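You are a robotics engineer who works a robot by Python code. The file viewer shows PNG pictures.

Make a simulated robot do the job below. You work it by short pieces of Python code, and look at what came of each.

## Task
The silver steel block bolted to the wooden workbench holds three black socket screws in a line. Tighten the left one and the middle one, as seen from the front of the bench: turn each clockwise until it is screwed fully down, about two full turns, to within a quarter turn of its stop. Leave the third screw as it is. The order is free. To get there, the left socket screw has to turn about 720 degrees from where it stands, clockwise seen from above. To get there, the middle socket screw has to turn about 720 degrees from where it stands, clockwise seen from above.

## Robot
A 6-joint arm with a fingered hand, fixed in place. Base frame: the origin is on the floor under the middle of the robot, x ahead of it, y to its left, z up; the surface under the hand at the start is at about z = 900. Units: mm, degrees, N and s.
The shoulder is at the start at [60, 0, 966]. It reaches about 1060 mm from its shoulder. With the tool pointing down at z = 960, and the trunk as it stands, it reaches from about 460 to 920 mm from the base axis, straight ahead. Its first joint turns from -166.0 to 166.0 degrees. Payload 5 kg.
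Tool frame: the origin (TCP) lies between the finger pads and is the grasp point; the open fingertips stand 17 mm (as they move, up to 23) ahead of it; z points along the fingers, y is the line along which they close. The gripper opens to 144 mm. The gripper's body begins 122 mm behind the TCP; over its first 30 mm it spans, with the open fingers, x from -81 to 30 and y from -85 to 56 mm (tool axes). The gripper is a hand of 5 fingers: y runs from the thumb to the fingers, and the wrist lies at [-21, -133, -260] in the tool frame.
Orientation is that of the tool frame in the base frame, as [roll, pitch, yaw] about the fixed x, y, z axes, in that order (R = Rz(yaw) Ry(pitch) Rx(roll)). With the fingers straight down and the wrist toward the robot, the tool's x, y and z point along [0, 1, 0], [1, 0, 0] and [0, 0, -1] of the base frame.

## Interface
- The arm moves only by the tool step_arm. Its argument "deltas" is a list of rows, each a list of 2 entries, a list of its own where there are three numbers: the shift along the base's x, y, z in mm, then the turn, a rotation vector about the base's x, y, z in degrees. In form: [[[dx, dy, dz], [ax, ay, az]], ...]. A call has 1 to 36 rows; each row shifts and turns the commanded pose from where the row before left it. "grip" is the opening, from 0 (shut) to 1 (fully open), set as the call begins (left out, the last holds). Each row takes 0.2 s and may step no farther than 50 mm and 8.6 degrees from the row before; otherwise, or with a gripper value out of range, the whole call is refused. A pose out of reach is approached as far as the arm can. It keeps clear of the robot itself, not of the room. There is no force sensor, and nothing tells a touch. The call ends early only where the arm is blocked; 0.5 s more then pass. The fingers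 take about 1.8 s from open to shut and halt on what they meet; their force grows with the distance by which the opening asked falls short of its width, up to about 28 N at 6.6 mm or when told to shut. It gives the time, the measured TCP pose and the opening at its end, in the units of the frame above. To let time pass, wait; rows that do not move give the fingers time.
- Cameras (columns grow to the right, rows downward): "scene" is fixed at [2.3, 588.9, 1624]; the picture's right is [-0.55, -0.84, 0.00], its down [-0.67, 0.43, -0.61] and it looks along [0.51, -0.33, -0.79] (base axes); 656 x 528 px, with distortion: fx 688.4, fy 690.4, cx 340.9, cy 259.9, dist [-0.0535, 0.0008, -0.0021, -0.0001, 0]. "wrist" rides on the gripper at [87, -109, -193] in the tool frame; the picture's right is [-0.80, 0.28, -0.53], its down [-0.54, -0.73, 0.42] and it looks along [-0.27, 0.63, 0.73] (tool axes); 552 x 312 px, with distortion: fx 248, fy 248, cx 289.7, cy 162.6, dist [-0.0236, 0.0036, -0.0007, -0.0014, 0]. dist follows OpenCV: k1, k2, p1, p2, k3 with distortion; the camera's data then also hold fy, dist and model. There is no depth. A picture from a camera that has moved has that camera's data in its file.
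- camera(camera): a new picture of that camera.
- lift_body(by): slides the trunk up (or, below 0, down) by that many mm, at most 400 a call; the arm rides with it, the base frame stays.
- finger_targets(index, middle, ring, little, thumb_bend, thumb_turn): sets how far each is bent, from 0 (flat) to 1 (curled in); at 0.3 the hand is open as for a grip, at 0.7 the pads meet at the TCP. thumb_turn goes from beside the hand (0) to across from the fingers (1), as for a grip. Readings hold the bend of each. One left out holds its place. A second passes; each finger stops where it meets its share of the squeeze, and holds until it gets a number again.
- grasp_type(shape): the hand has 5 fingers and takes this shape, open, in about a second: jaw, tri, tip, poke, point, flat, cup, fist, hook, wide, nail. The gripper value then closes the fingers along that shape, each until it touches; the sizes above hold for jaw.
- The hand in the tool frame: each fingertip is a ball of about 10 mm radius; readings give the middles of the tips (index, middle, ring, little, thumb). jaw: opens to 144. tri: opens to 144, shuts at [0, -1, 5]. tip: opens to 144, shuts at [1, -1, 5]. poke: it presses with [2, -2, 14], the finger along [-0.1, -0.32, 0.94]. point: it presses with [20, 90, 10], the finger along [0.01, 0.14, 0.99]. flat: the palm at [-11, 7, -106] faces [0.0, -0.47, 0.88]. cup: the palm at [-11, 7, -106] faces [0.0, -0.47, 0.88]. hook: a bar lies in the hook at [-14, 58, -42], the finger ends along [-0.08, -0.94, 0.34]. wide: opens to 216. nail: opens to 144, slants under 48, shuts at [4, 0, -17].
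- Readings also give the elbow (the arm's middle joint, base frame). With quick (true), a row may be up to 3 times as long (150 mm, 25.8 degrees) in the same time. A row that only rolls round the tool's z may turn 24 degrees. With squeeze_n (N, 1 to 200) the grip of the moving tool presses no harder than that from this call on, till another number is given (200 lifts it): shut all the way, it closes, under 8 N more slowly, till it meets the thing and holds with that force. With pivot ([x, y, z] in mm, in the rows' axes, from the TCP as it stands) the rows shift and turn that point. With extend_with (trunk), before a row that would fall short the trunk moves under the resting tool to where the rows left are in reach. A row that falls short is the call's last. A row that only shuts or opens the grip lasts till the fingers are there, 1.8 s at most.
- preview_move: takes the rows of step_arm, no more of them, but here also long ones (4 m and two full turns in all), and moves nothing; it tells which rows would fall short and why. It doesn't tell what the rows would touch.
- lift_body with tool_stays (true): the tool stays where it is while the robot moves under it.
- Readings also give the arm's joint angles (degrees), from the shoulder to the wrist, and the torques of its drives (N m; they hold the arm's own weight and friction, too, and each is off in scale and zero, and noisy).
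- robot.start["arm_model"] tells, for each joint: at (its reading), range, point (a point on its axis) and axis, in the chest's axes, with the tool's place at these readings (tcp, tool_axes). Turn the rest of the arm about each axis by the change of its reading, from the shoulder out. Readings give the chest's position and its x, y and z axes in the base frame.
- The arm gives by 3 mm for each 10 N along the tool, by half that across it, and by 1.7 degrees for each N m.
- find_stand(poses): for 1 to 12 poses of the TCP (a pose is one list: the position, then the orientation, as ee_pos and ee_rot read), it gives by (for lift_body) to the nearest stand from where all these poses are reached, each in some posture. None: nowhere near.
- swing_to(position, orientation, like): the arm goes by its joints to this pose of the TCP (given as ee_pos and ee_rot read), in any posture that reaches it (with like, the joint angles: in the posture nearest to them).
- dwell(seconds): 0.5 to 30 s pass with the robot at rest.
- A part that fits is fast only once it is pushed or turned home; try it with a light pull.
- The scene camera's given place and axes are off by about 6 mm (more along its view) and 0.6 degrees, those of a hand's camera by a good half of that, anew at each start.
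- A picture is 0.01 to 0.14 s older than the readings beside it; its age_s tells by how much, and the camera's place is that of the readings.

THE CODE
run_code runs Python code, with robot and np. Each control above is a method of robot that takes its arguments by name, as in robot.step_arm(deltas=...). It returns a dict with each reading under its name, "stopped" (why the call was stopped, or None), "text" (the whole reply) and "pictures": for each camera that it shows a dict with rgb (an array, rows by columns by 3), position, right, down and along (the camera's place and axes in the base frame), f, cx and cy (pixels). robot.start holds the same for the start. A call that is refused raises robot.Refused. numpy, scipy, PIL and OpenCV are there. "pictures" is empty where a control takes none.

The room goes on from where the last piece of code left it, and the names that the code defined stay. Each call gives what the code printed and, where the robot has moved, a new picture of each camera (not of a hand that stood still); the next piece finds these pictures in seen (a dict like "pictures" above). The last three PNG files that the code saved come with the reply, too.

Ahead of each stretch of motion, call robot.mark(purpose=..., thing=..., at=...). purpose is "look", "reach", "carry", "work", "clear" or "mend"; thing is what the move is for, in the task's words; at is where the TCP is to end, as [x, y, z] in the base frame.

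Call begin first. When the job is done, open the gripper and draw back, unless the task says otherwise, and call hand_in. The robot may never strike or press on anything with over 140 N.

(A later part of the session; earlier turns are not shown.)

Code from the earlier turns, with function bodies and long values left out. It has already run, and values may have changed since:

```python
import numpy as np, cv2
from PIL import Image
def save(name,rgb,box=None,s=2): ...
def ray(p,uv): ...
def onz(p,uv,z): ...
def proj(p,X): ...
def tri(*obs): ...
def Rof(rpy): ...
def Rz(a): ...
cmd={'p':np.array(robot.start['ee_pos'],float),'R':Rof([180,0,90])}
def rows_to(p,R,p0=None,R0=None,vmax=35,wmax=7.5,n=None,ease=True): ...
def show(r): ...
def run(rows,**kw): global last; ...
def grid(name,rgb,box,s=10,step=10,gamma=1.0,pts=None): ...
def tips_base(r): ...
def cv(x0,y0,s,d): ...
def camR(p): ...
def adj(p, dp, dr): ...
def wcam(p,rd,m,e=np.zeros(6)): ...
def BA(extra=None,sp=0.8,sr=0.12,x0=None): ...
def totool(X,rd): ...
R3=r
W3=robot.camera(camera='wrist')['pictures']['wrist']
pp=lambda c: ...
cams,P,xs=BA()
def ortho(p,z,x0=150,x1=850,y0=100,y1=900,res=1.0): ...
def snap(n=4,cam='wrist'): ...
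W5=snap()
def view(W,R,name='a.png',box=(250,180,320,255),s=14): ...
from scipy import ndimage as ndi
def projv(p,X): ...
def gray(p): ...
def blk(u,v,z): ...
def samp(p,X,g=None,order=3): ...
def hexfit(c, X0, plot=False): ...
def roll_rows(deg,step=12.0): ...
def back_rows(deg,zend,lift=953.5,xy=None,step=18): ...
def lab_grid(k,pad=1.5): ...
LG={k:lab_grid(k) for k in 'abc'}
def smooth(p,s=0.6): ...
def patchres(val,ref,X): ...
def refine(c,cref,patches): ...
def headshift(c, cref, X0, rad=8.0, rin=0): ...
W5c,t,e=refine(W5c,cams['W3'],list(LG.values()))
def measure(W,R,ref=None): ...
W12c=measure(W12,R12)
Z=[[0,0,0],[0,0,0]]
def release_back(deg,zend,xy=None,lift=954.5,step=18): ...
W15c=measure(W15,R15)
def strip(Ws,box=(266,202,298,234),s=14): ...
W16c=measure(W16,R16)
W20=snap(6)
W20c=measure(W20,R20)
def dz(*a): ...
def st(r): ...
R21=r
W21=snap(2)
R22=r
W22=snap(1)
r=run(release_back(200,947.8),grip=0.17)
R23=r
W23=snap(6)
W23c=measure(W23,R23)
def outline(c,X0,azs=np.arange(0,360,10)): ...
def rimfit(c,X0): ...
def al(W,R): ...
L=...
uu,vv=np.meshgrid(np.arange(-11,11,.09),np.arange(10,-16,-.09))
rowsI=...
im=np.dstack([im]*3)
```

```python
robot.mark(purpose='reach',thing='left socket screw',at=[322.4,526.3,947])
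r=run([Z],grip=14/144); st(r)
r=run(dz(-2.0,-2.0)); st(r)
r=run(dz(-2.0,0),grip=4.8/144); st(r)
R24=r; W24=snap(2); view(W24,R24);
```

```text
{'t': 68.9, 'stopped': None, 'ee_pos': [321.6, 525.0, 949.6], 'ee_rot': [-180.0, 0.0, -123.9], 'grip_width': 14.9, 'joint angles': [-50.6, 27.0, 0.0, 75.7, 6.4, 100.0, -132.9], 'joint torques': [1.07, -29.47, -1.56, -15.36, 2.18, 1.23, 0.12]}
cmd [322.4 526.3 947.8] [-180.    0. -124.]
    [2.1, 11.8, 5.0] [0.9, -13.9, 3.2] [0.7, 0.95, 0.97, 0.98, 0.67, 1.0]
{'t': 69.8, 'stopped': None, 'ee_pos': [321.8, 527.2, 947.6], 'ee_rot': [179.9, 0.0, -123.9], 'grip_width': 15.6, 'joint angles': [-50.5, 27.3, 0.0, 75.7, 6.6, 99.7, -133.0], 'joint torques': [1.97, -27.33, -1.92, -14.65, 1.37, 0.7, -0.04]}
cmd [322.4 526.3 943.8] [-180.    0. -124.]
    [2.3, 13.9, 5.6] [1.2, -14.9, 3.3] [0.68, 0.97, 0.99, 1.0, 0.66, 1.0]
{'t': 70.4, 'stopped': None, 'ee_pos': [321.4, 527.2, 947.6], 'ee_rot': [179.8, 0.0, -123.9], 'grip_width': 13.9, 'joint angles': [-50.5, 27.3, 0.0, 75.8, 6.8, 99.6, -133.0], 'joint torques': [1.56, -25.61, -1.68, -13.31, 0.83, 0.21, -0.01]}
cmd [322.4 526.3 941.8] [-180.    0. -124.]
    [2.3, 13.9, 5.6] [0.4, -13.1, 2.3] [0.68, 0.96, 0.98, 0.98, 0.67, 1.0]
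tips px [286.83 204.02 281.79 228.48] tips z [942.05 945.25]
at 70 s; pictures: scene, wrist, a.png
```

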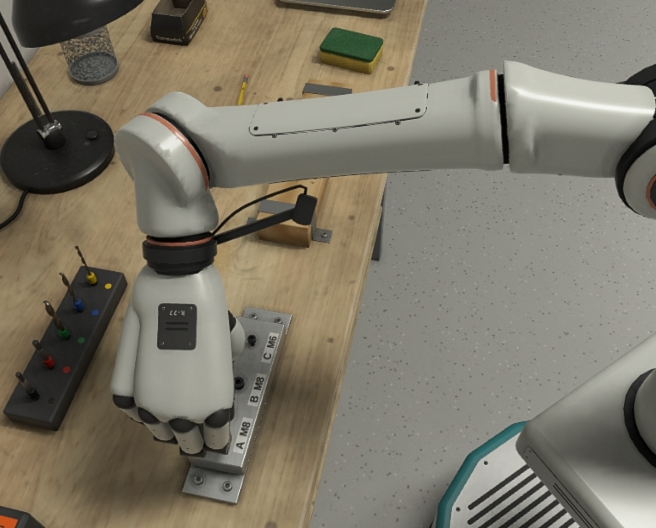

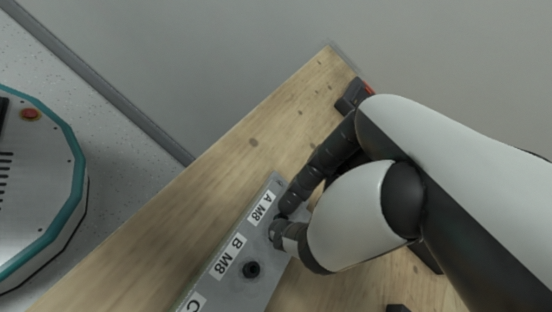

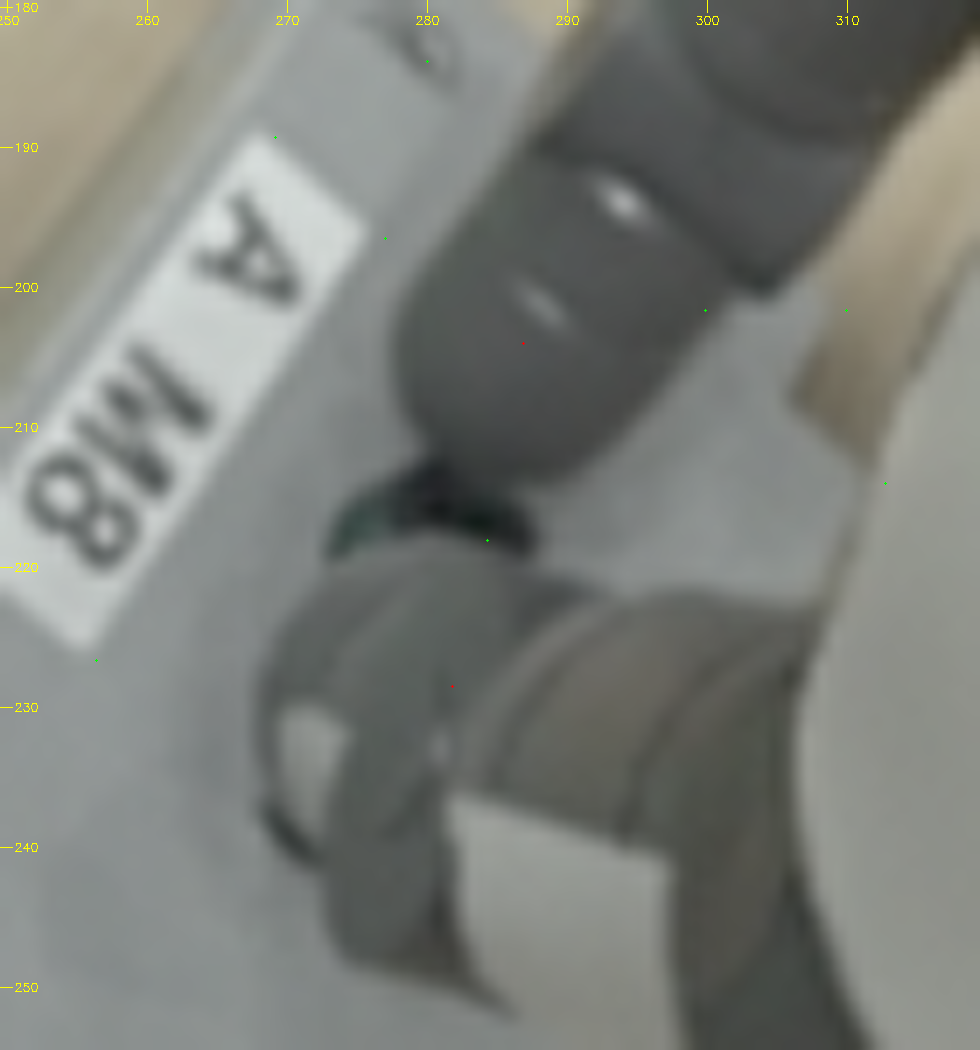

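```python
robot.mark(purpose='work',thing='left socket screw',at=[322.4,526.3,947])
r=run([Z]+roll_rows(200,11)); st(r)
R25=r; W25=snap(1); view(W25,R25,'c.png');
robot.mark(purpose='reach',thing='left socket screw',at=[322.4,526.3,947.5])
r=run(release_back(200,947.5),grip=0.17); st(r)
R26=r; W26=snap(6); W26c=measure(W26,R26); print('rim A',rimfit(W26c,P['A']),'B',rimfit(W26c,P['B']))
strip([W5,W23,W26])
```

```text
{'t': 75.0, 'stopped': None, 'ee_pos': [322.2, 527.0, 947.5], 'ee_rot': [-179.9, -0.7, 36.4], 'grip_width': 12.8, 'joint angles': [-75.1, 33.5, 0.0, 66.3, -75.8, 129.5, 81.5], 'joint torques': [1.95, -24.93, -1.77, -11.02, -1.2, -0.02, 0.02]}
cmd [322.4 526.3 941.8] [180.   0.  36.]
    [2.9, 13.3, 4.0] [1.3, -14.9, 2.4] [0.69, 0.95, 0.97, 0.98, 0.67, 1.0]
tips px [286.8  205.4  280.12 231.74] tips z [943.51 945.14]
{'t': 79.1, 'stopped': None, 'ee_pos': [323.4, 526.9, 946.9], 'ee_rot': [-179.9, 0.0, -123.7], 'grip_width': 23.2, 'joint angles': [-50.6, 27.3, 0.0, 75.5, 6.4, 99.9, -133.1], 'joint torques': [0.98, -28.87, -1.72, -15.6, 2.22, 1.38, 0.1]}
cmd [322.4 526.3 947.5] [-180.    0. -124.]
    [0.6, 22.3, 7.1] [-0.2, -23.4, 4.5] [0.63, 0.93, 0.95, 0.96, 0.64, 1.0]
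align [ 0.19  0.3  -0.24  0.04  0.02 -0.03] 2.42
A drop,side: whole (1.17, 0.03) socket (0.85, 0.19) rim (1.18, 0.03) hex 30.5 0.08 [322.12 525.97]
B drop,side: whole (-0.18, -0.01) socket (-0.49, -0.06) rim (-0.33, 0.0) hex 12.3 0.37 [361.16 488.32]
rim A [2.37 6.   7.41] B [0.87 6.33 6.15]
at 79 s; pictures: scene, wrist, c.png, b.png
```

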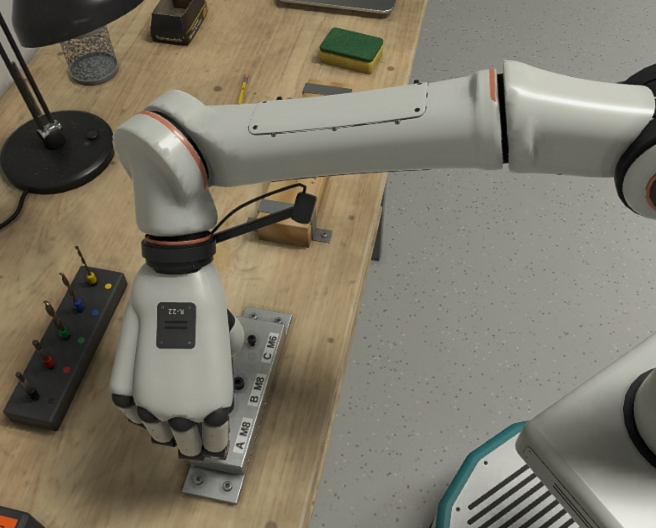

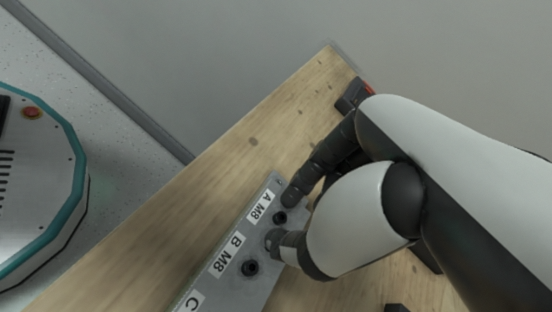

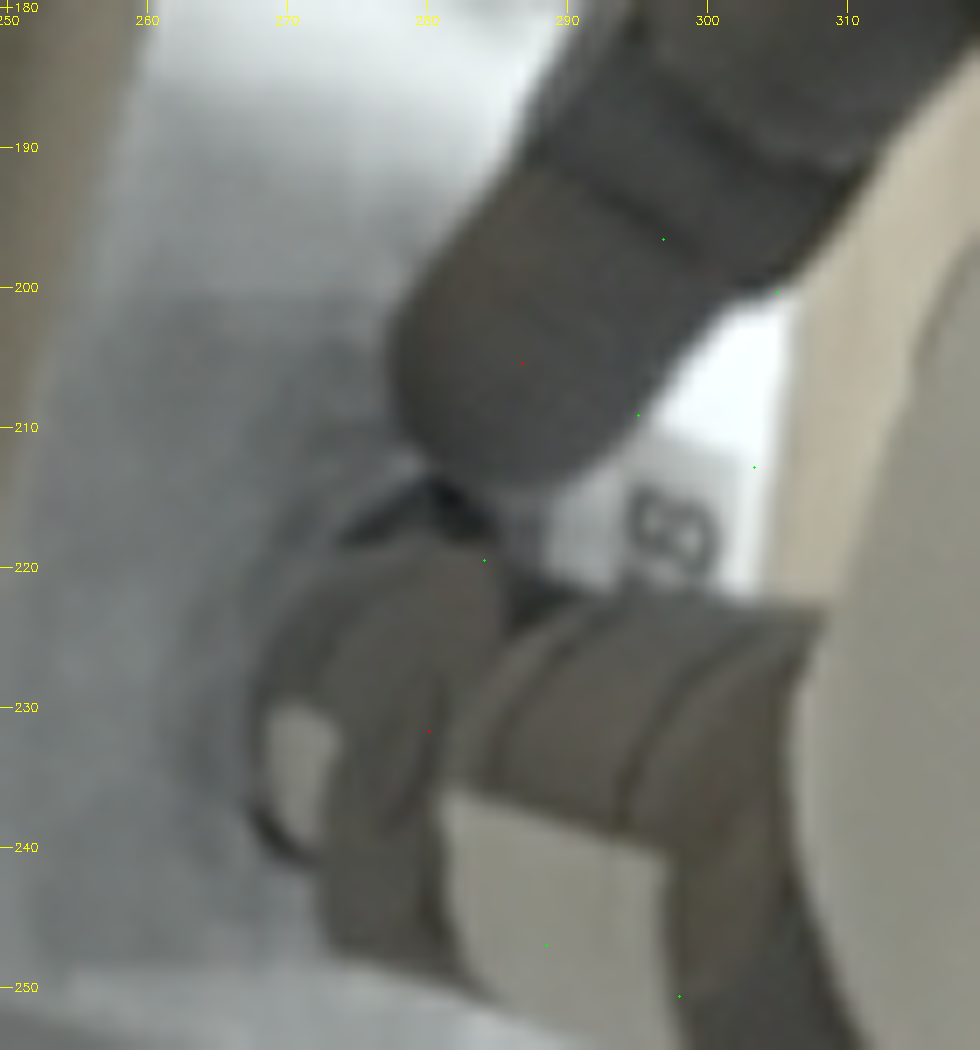

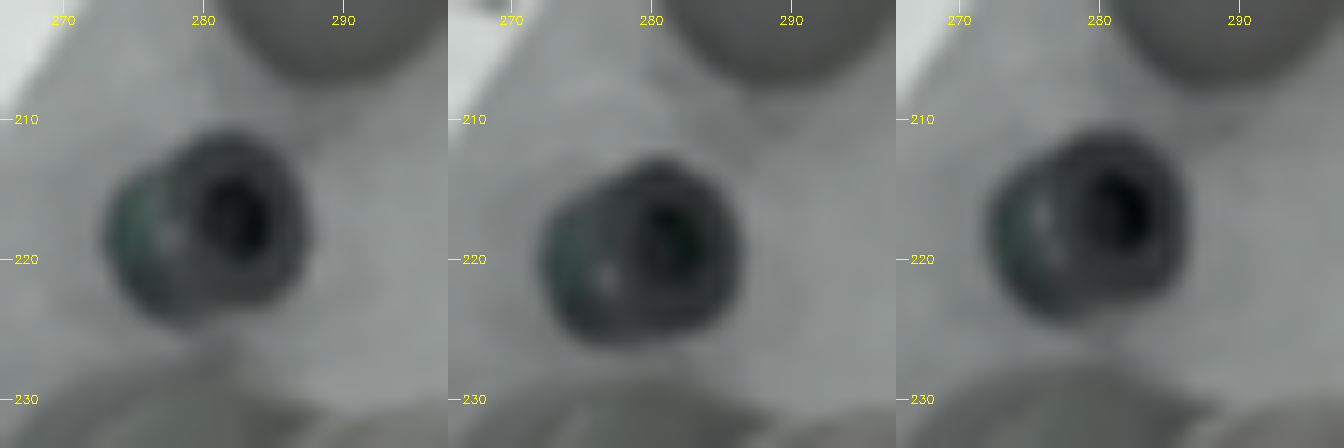

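```python
robot.mark(purpose='mend',thing='left socket screw',at=[322.4,526.3,970])
r=run(dz(11,11.5))
r=robot.grasp_type(shape='nail'); st(r)
r=run([Z],grip=24/144); st(r); print(r['text'])
R27=r; W27=snap(2); view(W27,R27,box=(250,160,350,260),s=10);
S27=snap(1,'scene'); grid('b.png',S27['rgb'],(150,360,280,490),8,gamma=0.6);
```

```text
{'t': 80.0, 'stopped': None, 'ee_pos': [321.8, 525.8, 969.1], 'ee_rot': [-180.0, -0.1, -123.9], 'grip_width': 23.6, 'joint angles': [-50.7, 26.9, 0.0, 73.1, 4.8, 102.9, -132.5], 'joint torques': [0.47, -29.51, -1.78, -16.28, 2.44, 1.46, 0.13]}
cmd [322.4 526.3 970. ] [-180.    0. -124.]
    [-0.8, 77.7, 4.8] [0.5, -81.3, 3.1] [0.32, 0.93, 0.95, 0.96, 0.33, 0.97]
{'t': 83.5, 'stopped': None, 'ee_pos': [321.9, 525.7, 969.1], 'ee_rot': [-180.0, -0.1, -123.9], 'grip_width': 24.5, 'joint angles': [-50.6, 26.9, 0.0, 73.1, 4.8, 102.9, -132.5], 'joint torques': [0.58, -29.57, -1.59, -16.1, 2.55, 1.3, 0.07]}
cmd [322.4 526.3 970. ] [-180.    0. -124.]
    [3.9, 21.7, -16.2] [2.7, -22.7, -18.1] [0.72, 0.93, 0.95, 0.96, 0.48, 1.0]
t: 83.5
ee_pos: [321.9, 525.7, 969.1]
ee_rot: [-180.0, -0.1, -123.9]
grip_width: 24.5
shape: nail
bend: [0.72, 0.93, 0.95, 0.96, 0.48, 1.0]
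fingertips: [[3.9, 21.7, -16.2], [-11.9, -4.4, -66.0], [-34.7, -10.2, -79.1], [-50.4, -11.6, -87.7], [2.7, -22.7, -18.1]]
joint angles: [-50.6, 26.9, 0.0, 73.1, 4.8, 102.9, -132.5]
joint torques: [0.58, -29.57, -1.59, -16.1, 2.55, 1.3, 0.07]
elbow: [183.4, 152.6, 1266.1]
joints allow a turn about the tool's z of: [210.0, -30.0]
trunk travel left (down, up): [-375.0, 215.0]
chest position: [1.2, 2.3, 966.1]
chest axes: [[1.0, 0.0, -0.0006], [0.0, 1.0, -0.0019], [0.0006, 0.0019, 1.0]]
tips px [295.78 189.35 283.76 231.8 ] tips z [985.31 987.2 ]
at 84 s; pictures: scene, wrist, a.png, b.png
```

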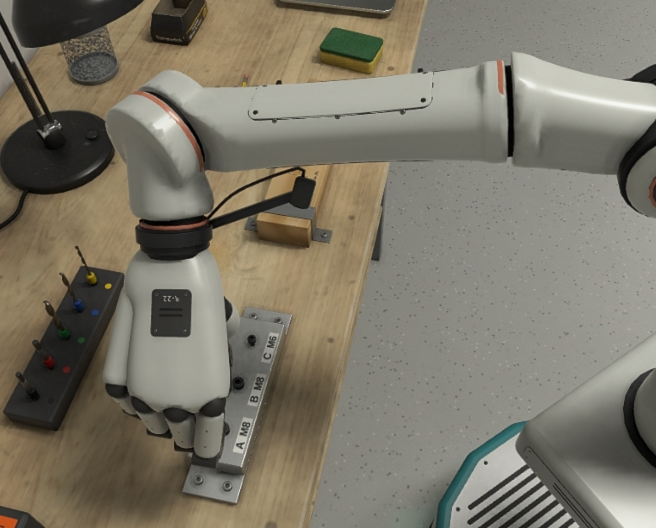

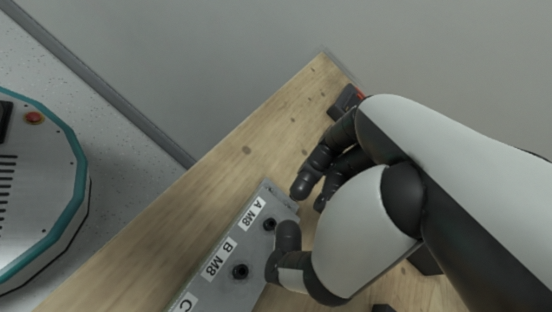

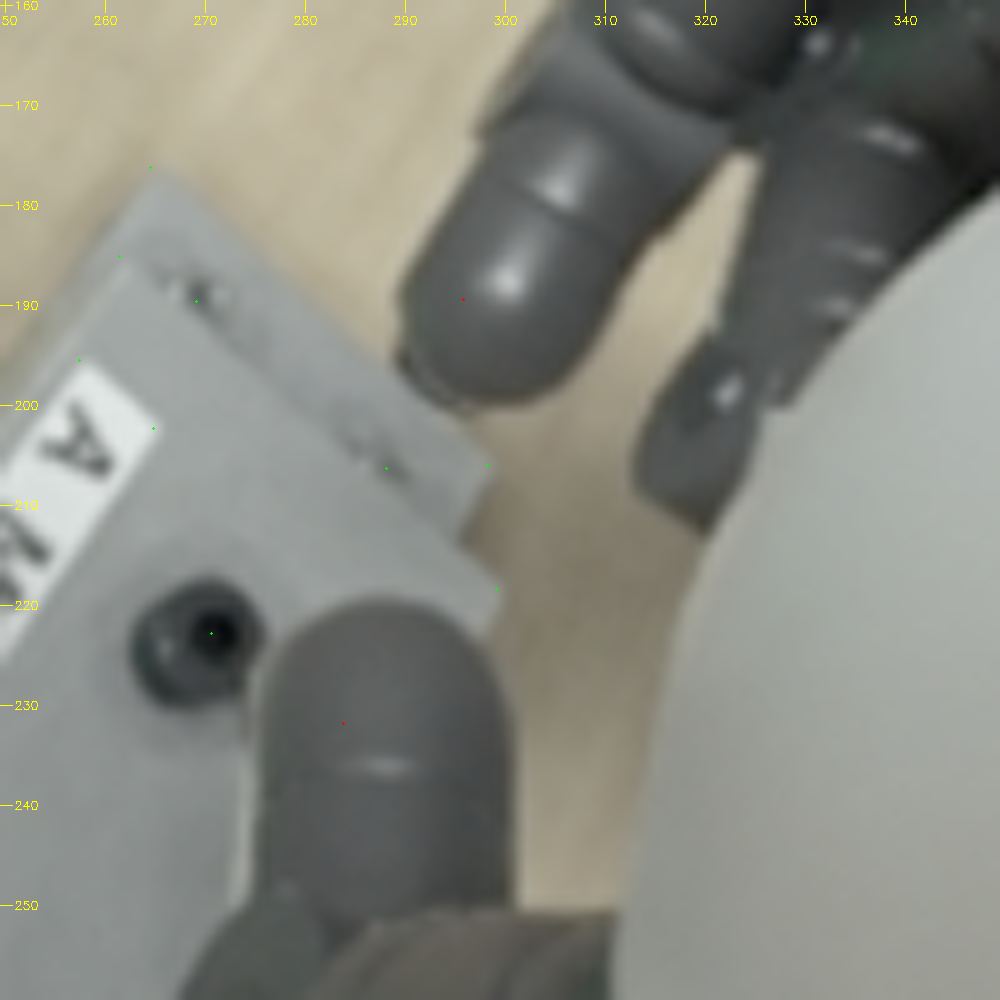

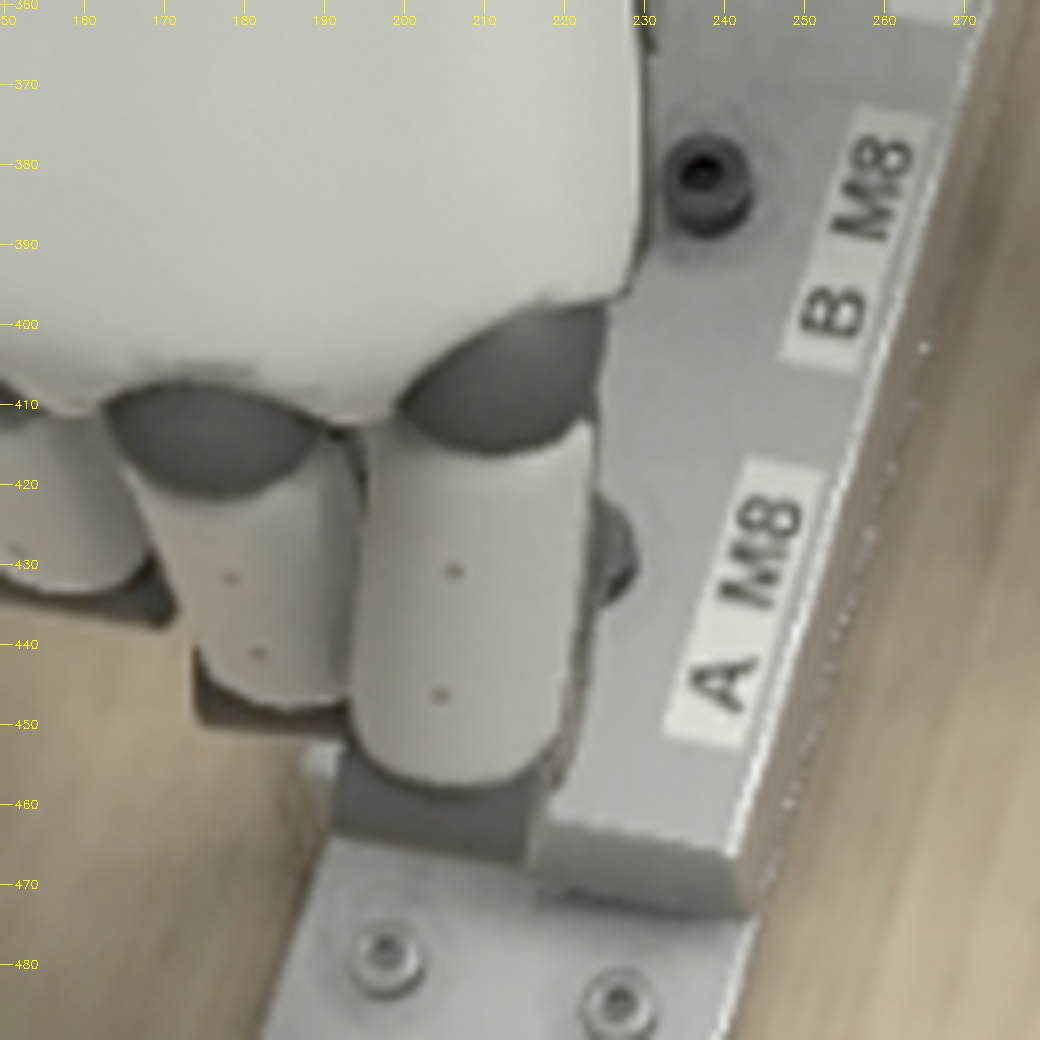

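```python
cA=np.array([322.4,526.3])
def tcp_for(c,R,z,off=(3.0,-0.3)):
    o=R.apply([off[0],off[1],0]); return np.array([c[0]-o[0],c[1]-o[1],z])
tp=tcp_for(cA,cmd['R'],926.0)
robot.mark(purpose='reach',thing='left socket screw',at=tp.tolist())
d=tp-cmd['p']; rows=[[(d*k).tolist(),[0,0,0]] for k in (.25,.35,.25,.1,.05)]
r=run(rows); st(r)
R28=r; W28=snap(3); view(W28,R28,box=(240,170,340,280),s=9);
```

```text
{'t': 84.9, 'stopped': None, 'ee_pos': [324.7, 528.9, 927.1], 'ee_rot': [-180.0, -0.1, -123.9], 'grip_width': 24.5, 'joint angles': [-50.6, 28.5, 0.0, 76.7, 7.6, 97.4, -133.2], 'joint torques': [0.67, -30.28, -1.78, -15.55, 2.58, 1.24, 0.11]}
cmd [323.83 528.95 926.  ] [-180.    0. -124.]
    [4.0, 21.8, -16.2] [2.7, -22.7, -18.1] [0.72, 0.93, 0.95, 0.96, 0.48, 1.0]
tips px [299.01 189.23 287.26 231.98] tips z [943.31 945.2 ]
at 85 s; pictures: scene, wrist, a.png
```

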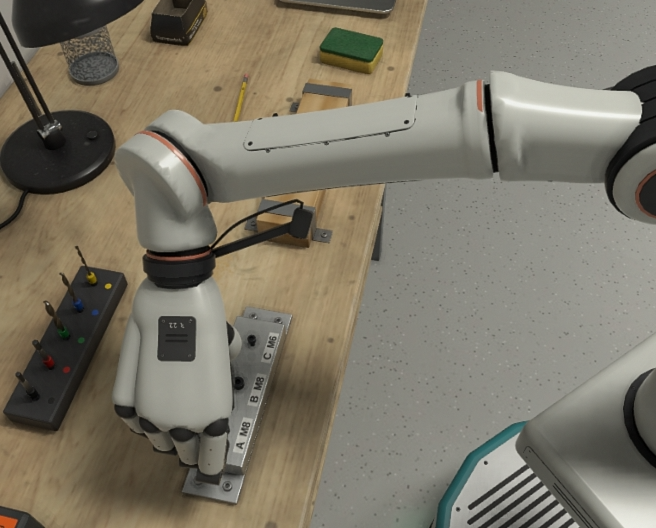

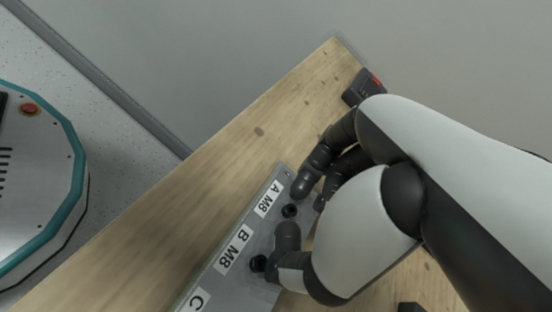

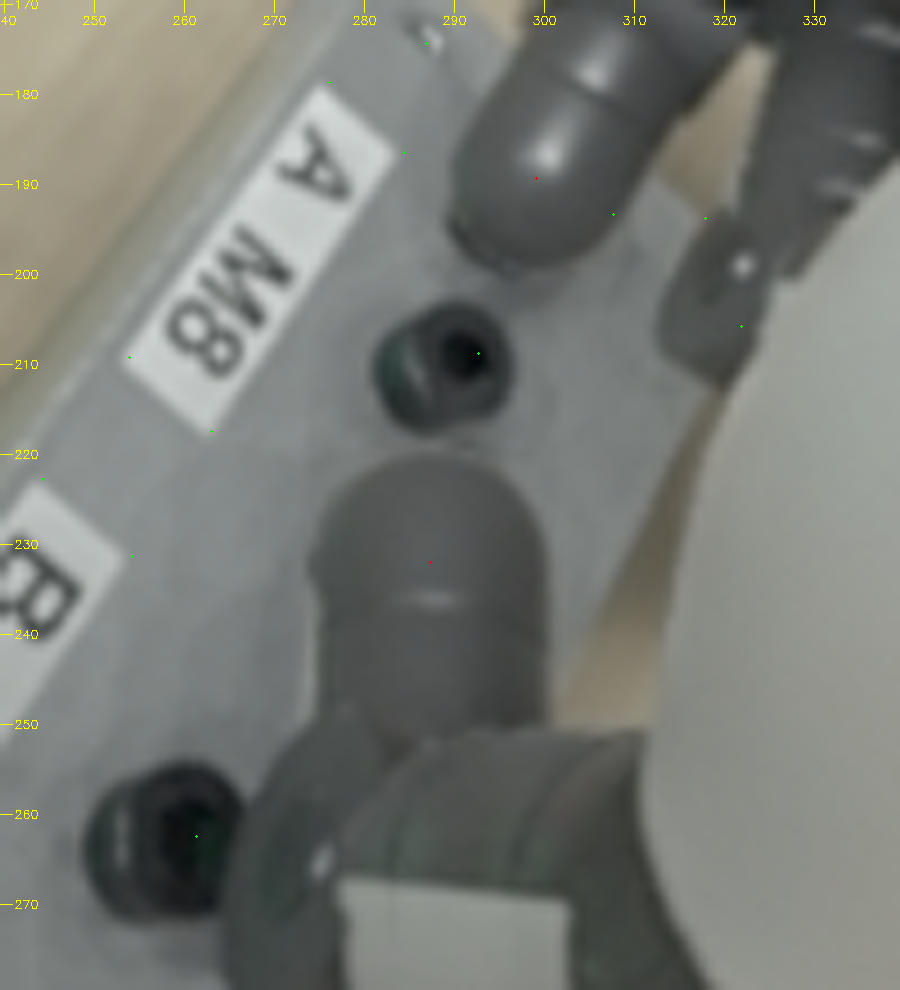

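```python
robot.mark(purpose='reach',thing='left socket screw',at=(cmd['p']+[0,0,-4]).tolist())
r=run(dz(-2,-2)); st(r)
R29=r; W29=snap(3); view(W29,R29,box=(240,170,340,280),s=9);
```

```text
{'t': 85.5, 'stopped': None, 'ee_pos': [324.3, 529.1, 924.3], 'ee_rot': [-180.0, -0.1, -123.9], 'grip_width': 24.7, 'joint angles': [-50.6, 28.5, 0.0, 77.2, 8.0, 96.9, -133.3], 'joint torques': [1.02, -27.61, -1.8, -14.19, 1.97, 1.05, 0.04]}
cmd [323.83 528.95 922.  ] [-180.    0. -124.]
    [4.0, 22.1, -17.0] [2.7, -22.7, -18.1] [0.72, 0.93, 0.95, 0.96, 0.48, 1.0]
tips px [299.83 189.33 287.73 232.6 ] tips z [941.31 942.4 ]
at 86 s; pictures: scene, wrist, a.png
```

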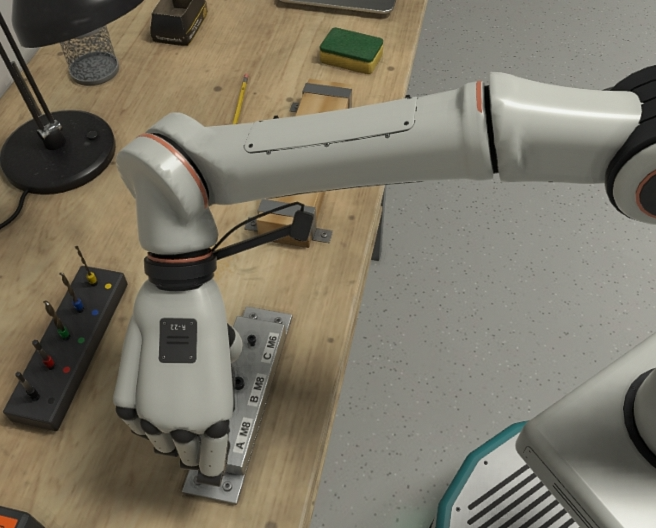

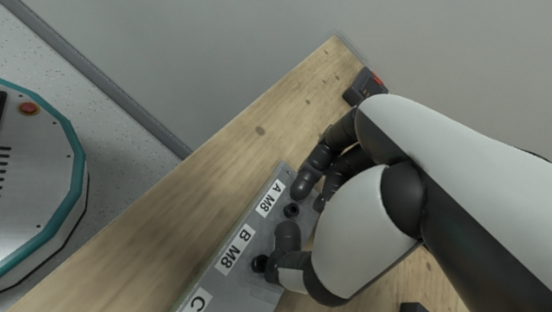

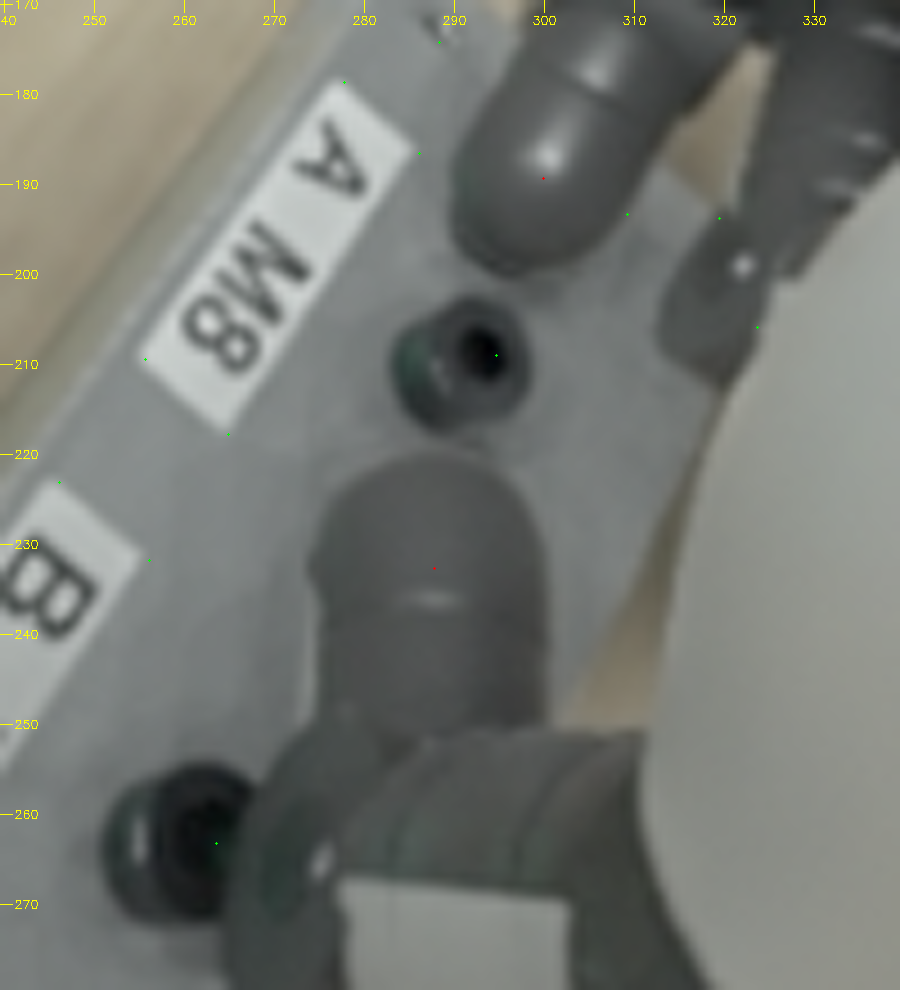

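```python
r=run([Z],grip=0.0,squeeze_n=20); st(r)
R30=r; W30=snap(2); view(W30,R30,box=(255,170,335,255),s=12);
```

```text
{'t': 86.8, 'stopped': None, 'ee_pos': [324.3, 529.1, 922.6], 'ee_rot': [-180.0, -0.1, -123.9], 'grip_width': 10.8, 'joint angles': [-50.7, 28.5, 0.0, 77.2, 8.0, 96.8, -133.2], 'joint torques': [1.56, -29.35, -1.88, -14.62, 1.57, 0.81, 0.09]}
cmd [323.83 528.95 922.  ] [-180.    0. -124.]
    [5.0, 14.1, -17.1] [2.4, -15.3, -19.4] [0.74, 0.94, 0.96, 0.97, 0.53, 1.0]
tips px [296.3  196.51 290.92 225.28] tips z [939.71 942.  ]
at 87 s; pictures: scene, wrist, a.png
```

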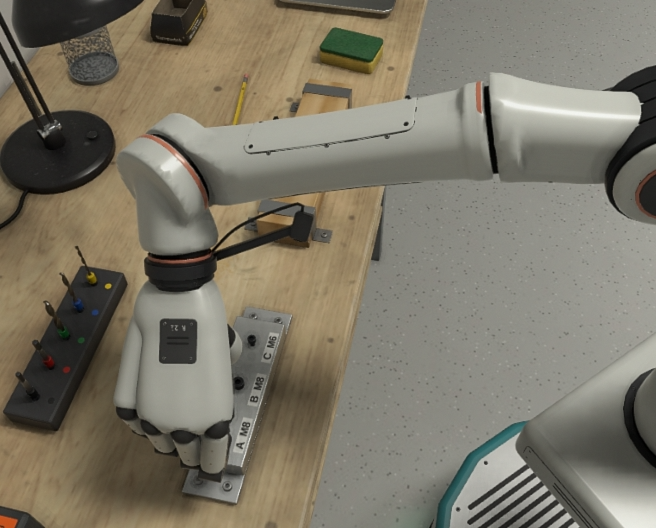

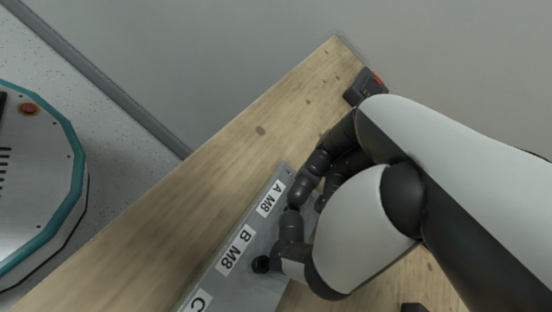

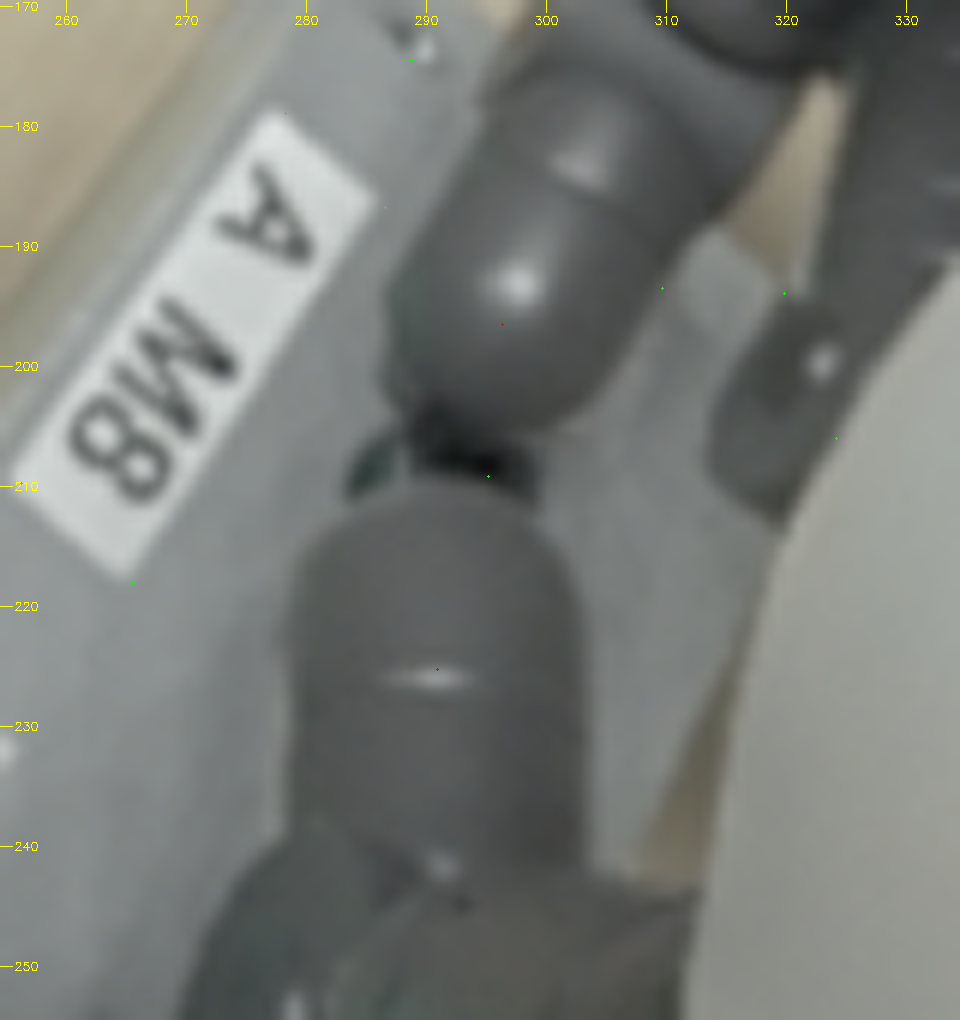

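```python
def arc_rows(c,deg,zs=None,step=8.5,off=(3.0,-0.3),dzs=None):
    # rows that turn the tool about the vertical through c; deg>0 clockwise. dzs: dict row index -> dz
    n=int(np.ceil(abs(deg)/step))+1; w=np.ones(n); w[0]=w[-1]=0.5; w*=deg/w.sum()
    R=cmd['R']; p=cmd['p'].copy(); rows=[]
    for i,k in enumerate(w):
        R=Rz(-k)*R; z=p[2]+(dzs or {}).get(i,0)+(dzs or {}).get(i-n,0)
        q=tcp_for(c,R,z,off); rows.append([(q-p).tolist(),[0,0,-float(k)]]); p=q
    return rows
rows=arc_rows(cA,200,dzs={0:-1.0,10:-0.5})
print(robot.preview_move(deltas=rows)['text'])
robot.mark(purpose='work',thing='left socket screw',at=tcp_for(cA,Rof([180,0,36]),921).tolist())
r=run(rows); st(r)
R31=r; W31=snap(2); view(W31,R31,box=(255,170,335,255),s=12);
```

```text
every row is in reach
fingertips at the last pose, as now bent (base frame): [[333.0, 516.0, 938.0], [307.0, 522.0, 991.0], [286.0, 512.0, 1002.0], [272.0, 504.0, 1011.0], [314.0, 538.0, 940.0]]
{'t': 92.3, 'stopped': None, 'ee_pos': [318.0, 523.6, 923.3], 'ee_rot': [-179.9, -0.1, 36.2], 'grip_width': 7.3, 'joint angles': [-75.2, 33.7, 0.0, 69.3, -72.8, 125.8, 85.3], 'joint torques': [3.02, -28.4, -1.91, -14.66, -3.07, -1.67, 0.5]}
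cmd [320.15 524.29 920.5 ] [180.   0.  36.]
    [5.4, 13.4, -16.8] [1.7, -13.3, -17.2] [0.74, 1.0, 1.0, 1.0, 0.54, 1.0]
tips px [296.92 197.53 292.32 224.92] tips z [940.09 940.53]
at 92 s; pictures: scene, wrist, a.png
```

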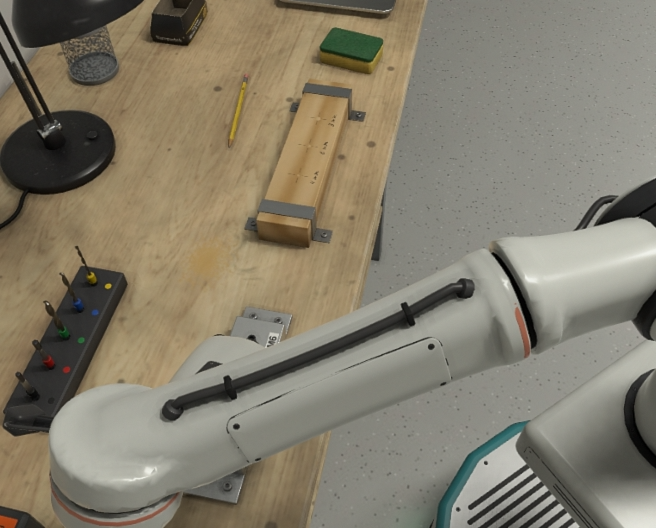

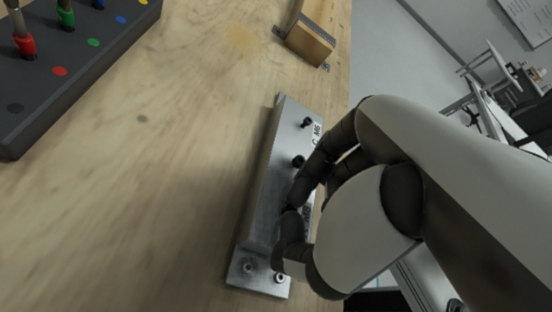

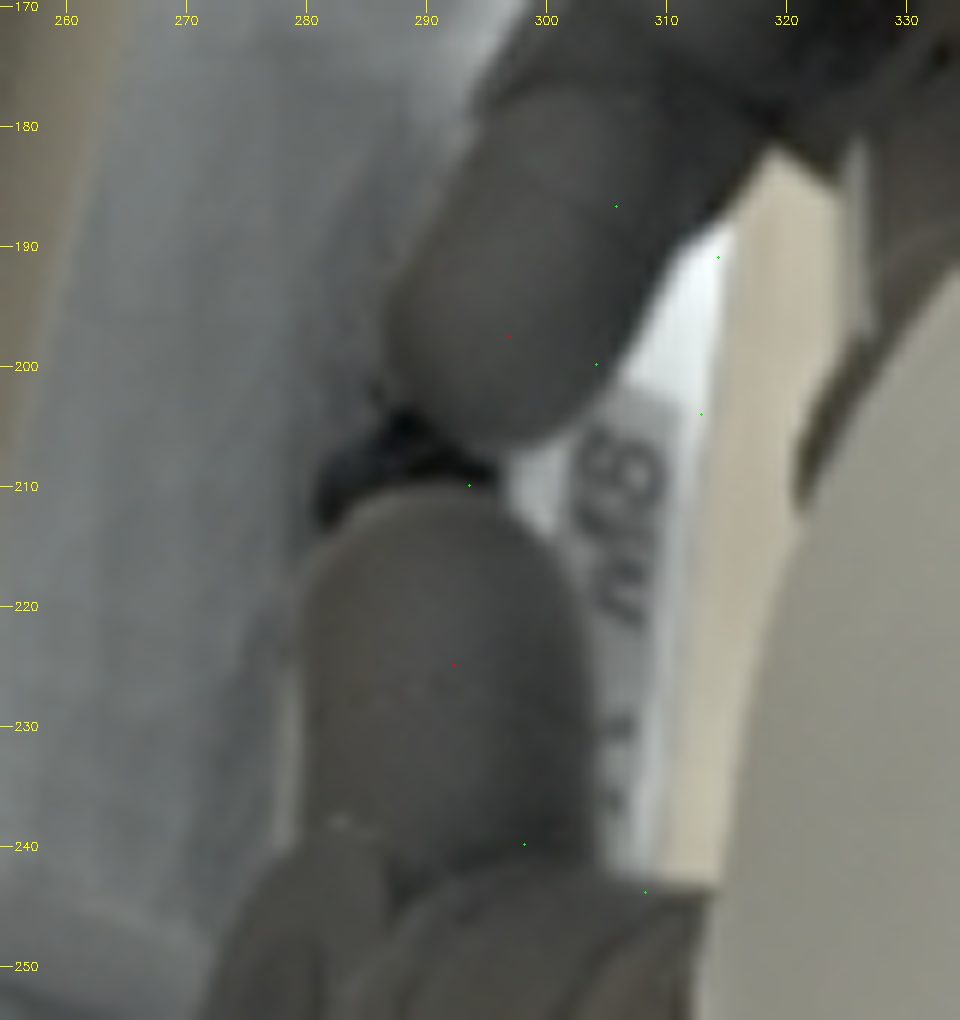

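```python
def nail_back(c,yaw1,zend=925.0,lift=937.0,step=18,off=(3.0,-0.3)):
    yaw0=cmd['R'].as_euler('xyz',degrees=True)[2]%360; deg=yaw1-yaw0
    tp=tcp_for(c,Rof([180,0,yaw1]),zend,off); d=tp-cmd['p']; up=lift-cmd['p'][2]; dn=zend-lift
    mid=deg-25; n=int(np.ceil(mid/step))
    return ([[[0,0,up*.45],[0,0,0]],[[0,0,up*.4],[0,0,4.0]],[[d[0]*.3,d[1]*.3,up*.15],[0,0,8.5]]]+[[[0,0,0],[0,0,mid/n]]]*n+
            [[[d[0]*.5,d[1]*.5,0],[0,0,8.5]],[[d[0]*.2,d[1]*.2,dn*.5],[0,0,4.0]],[[0,0,dn*.5],[0,0,0]]])
robot.mark(purpose='clear',thing='left socket screw',at=(cmd['p']+[0,0,16]).tolist())
r=run([Z],grip=19/144); st(r)
robot.mark(purpose='reach',thing='left socket screw',at=tcp_for(cA,Rof([180,0,236]),925).tolist())
r=run(nail_back(cA,236),grip=23/144); st(r)
R32=r; W32=snap(6)
W28c=al(W28,R28); W29c=al(W29,R29); W32c=measure(W32,R32,W28c)
for n,c in (('28',W28c),('29',W29c),('32',W32c)): print(n,'rim A',rimfit(c,P['A']),hexfit(c,P['A']))
strip([W28,W29,W32],box=(275,194,307,226))
```

```text
{'t': 93.8, 'stopped': None, 'ee_pos': [321.5, 526.1, 922.9], 'ee_rot': [179.9, -0.1, 36.2], 'grip_width': 19.6, 'joint angles': [-75.1, 34.1, 0.0, 68.8, -73.2, 126.0, 85.0], 'joint torques': [2.2, -29.17, -1.69, -13.24, -2.06, -0.18, 0.08]}
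cmd [320.15 524.29 920.5 ] [180.   0.  36.]
    [3.5, 18.5, -17.3] [2.0, -20.9, -18.3] [0.73, 1.0, 1.0, 1.0, 0.48, 1.0]
{'t': 97.8, 'stopped': None, 'ee_pos': [323.6, 528.8, 925.8], 'ee_rot': [179.9, 0.0, -123.7], 'grip_width': 23.9, 'joint angles': [-50.7, 28.4, 0.0, 77.0, 7.8, 97.2, -133.3], 'joint torques': [0.99, -30.79, -1.85, -15.75, 2.33, 1.36, 0.15]}
cmd [323.83 528.95 925.  ] [-180.    0. -124.]
    [3.2, 22.9, -16.0] [2.8, -22.8, -16.9] [0.72, 0.93, 0.95, 0.96, 0.5, 1.0]
align [ 0.65 -0.38 -0.72 -0.02 -0.18  0.01] 2.87
A drop,side: whole (0.8, 0.07) socket (0.9, -0.15) rim (0.69, 0.07) hex 46.1 0.26 [322.62 525.8 ]
B drop,side: whole (0.71, 0.04) socket (2.48, 0.21) rim (0.48, 0.01) hex 43.6 0.2 [358.22 487.27]
28 rim A [1.86 6.01 7.17] {'ang': np.float64(27.3), 'contrast': np.float64(0.05), 'xy': array([321.98, 526.26]), 'size': np.float64(2.67), 'blur': np.float64(0.7)}
29 rim A [1.92 5.99 7.19] {'ang': np.float64(32.5), 'contrast': np.float64(0.12), 'xy': array([322.28, 526.22]), 'size': np.float64(2.82), 'blur': np.float64(0.68)}
32 rim A [2.58 5.77 7.4 ] {'ang': np.float64(46.1), 'contrast': np.float64(0.26), 'xy': array([322.62, 525.8 ]), 'size': np.float64(2.83), 'blur': np.float64(0.64)}
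at 98 s; pictures: scene, wrist, b.png
```

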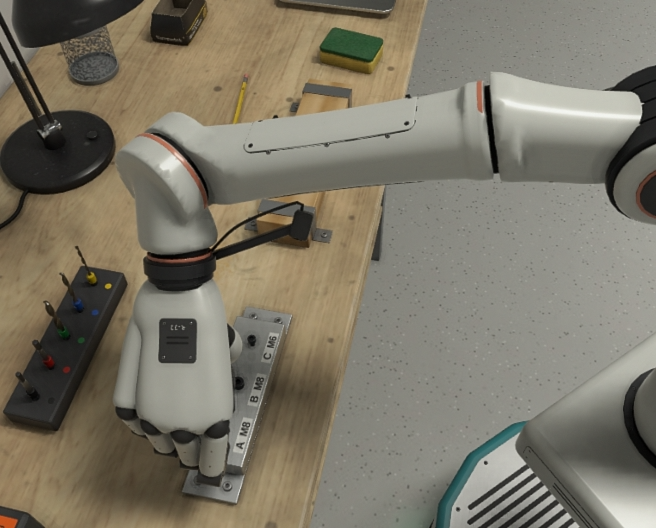

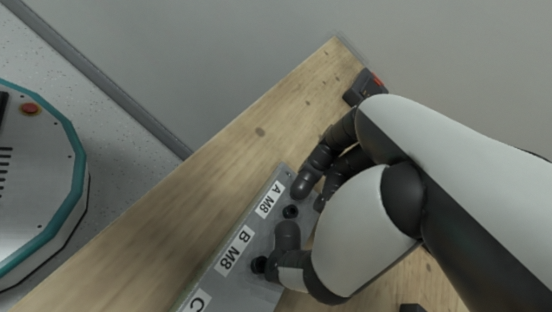

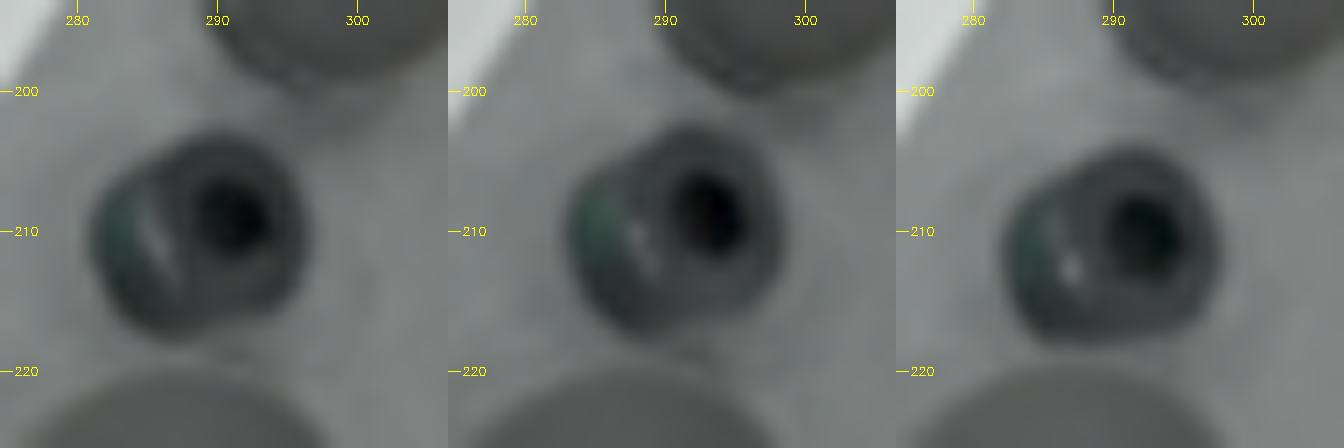

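```python
def grip_turn(c,name,deg=200,zg=921.8,sq=20,dzs={0:-0.8,10:-0.5}):
    global Rg,Wg,Re,We
    robot.mark(purpose='reach',thing=name,at=[*cmd['p'][:2],zg])
    run(dz(zg-cmd['p'][2]))
    Rg=run([Z],grip=0.0,squeeze_n=sq); st(Rg); Wg=snap(1)
    rows=arc_rows(c,deg,dzs=dzs)
    robot.mark(purpose='work',thing=name,at=(cmd['p']+np.sum([x[0] for x in rows],0)).tolist())
    Re=run(rows); st(Re); We=snap(1)
    Image.fromarray(np.hstack([grid(None,w['rgb'],(260,175,330,250),8,gamma=0.6) for w in (Wg,We)])).save('c.png')
grip_turn(cA,'left socket screw')
```

```text
{'t': 98.3, 'stopped': None, 'ee_pos': [325.1, 529.5, 923.8], 'ee_rot': [179.9, -0.2, -123.9], 'grip_width': 24.5, 'joint angles': [-50.6, 28.7, 0.0, 76.9, 7.9, 97.2, -133.3], 'joint torques': [1.97, -26.99, -1.35, -14.53, 1.63, 0.53, -0.09]}
cmd [323.83 528.95 921.8 ] [-180.    0. -124.]
{'t': 99.0, 'stopped': None, 'ee_pos': [325.2, 530.0, 924.0], 'ee_rot': [179.8, -0.2, -123.9], 'grip_width': 12.9, 'joint angles': [-50.6, 28.8, 0.0, 76.8, 7.9, 97.2, -133.3], 'joint torques': [1.66, -27.28, -1.61, -13.93, 1.21, 0.64, 0.02]}
cmd [323.83 528.95 921.8 ] [-180.    0. -124.]
    [4.8, 15.8, -16.8] [2.9, -18.0, -16.4] [0.73, 0.93, 0.95, 0.96, 0.53, 1.0]
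{'t': 104.5, 'stopped': None, 'ee_pos': [317.1, 522.1, 923.4], 'ee_rot': [180.0, -0.3, 36.1], 'grip_width': 6.4, 'joint angles': [-75.3, 33.6, 0.0, 69.4, -72.8, 125.6, 85.6], 'joint torques': [3.41, -27.28, -1.64, -14.98, -2.94, -2.34, 0.49]}
cmd [320.15 524.29 920.5 ] [180.   0.  36.]
    [5.4, 12.0, -16.2] [3.0, -15.3, -17.4] [0.74, 1.0, 1.0, 1.0, 0.54, 1.0]
at 105 s; pictures: scene, wrist, c.png
```

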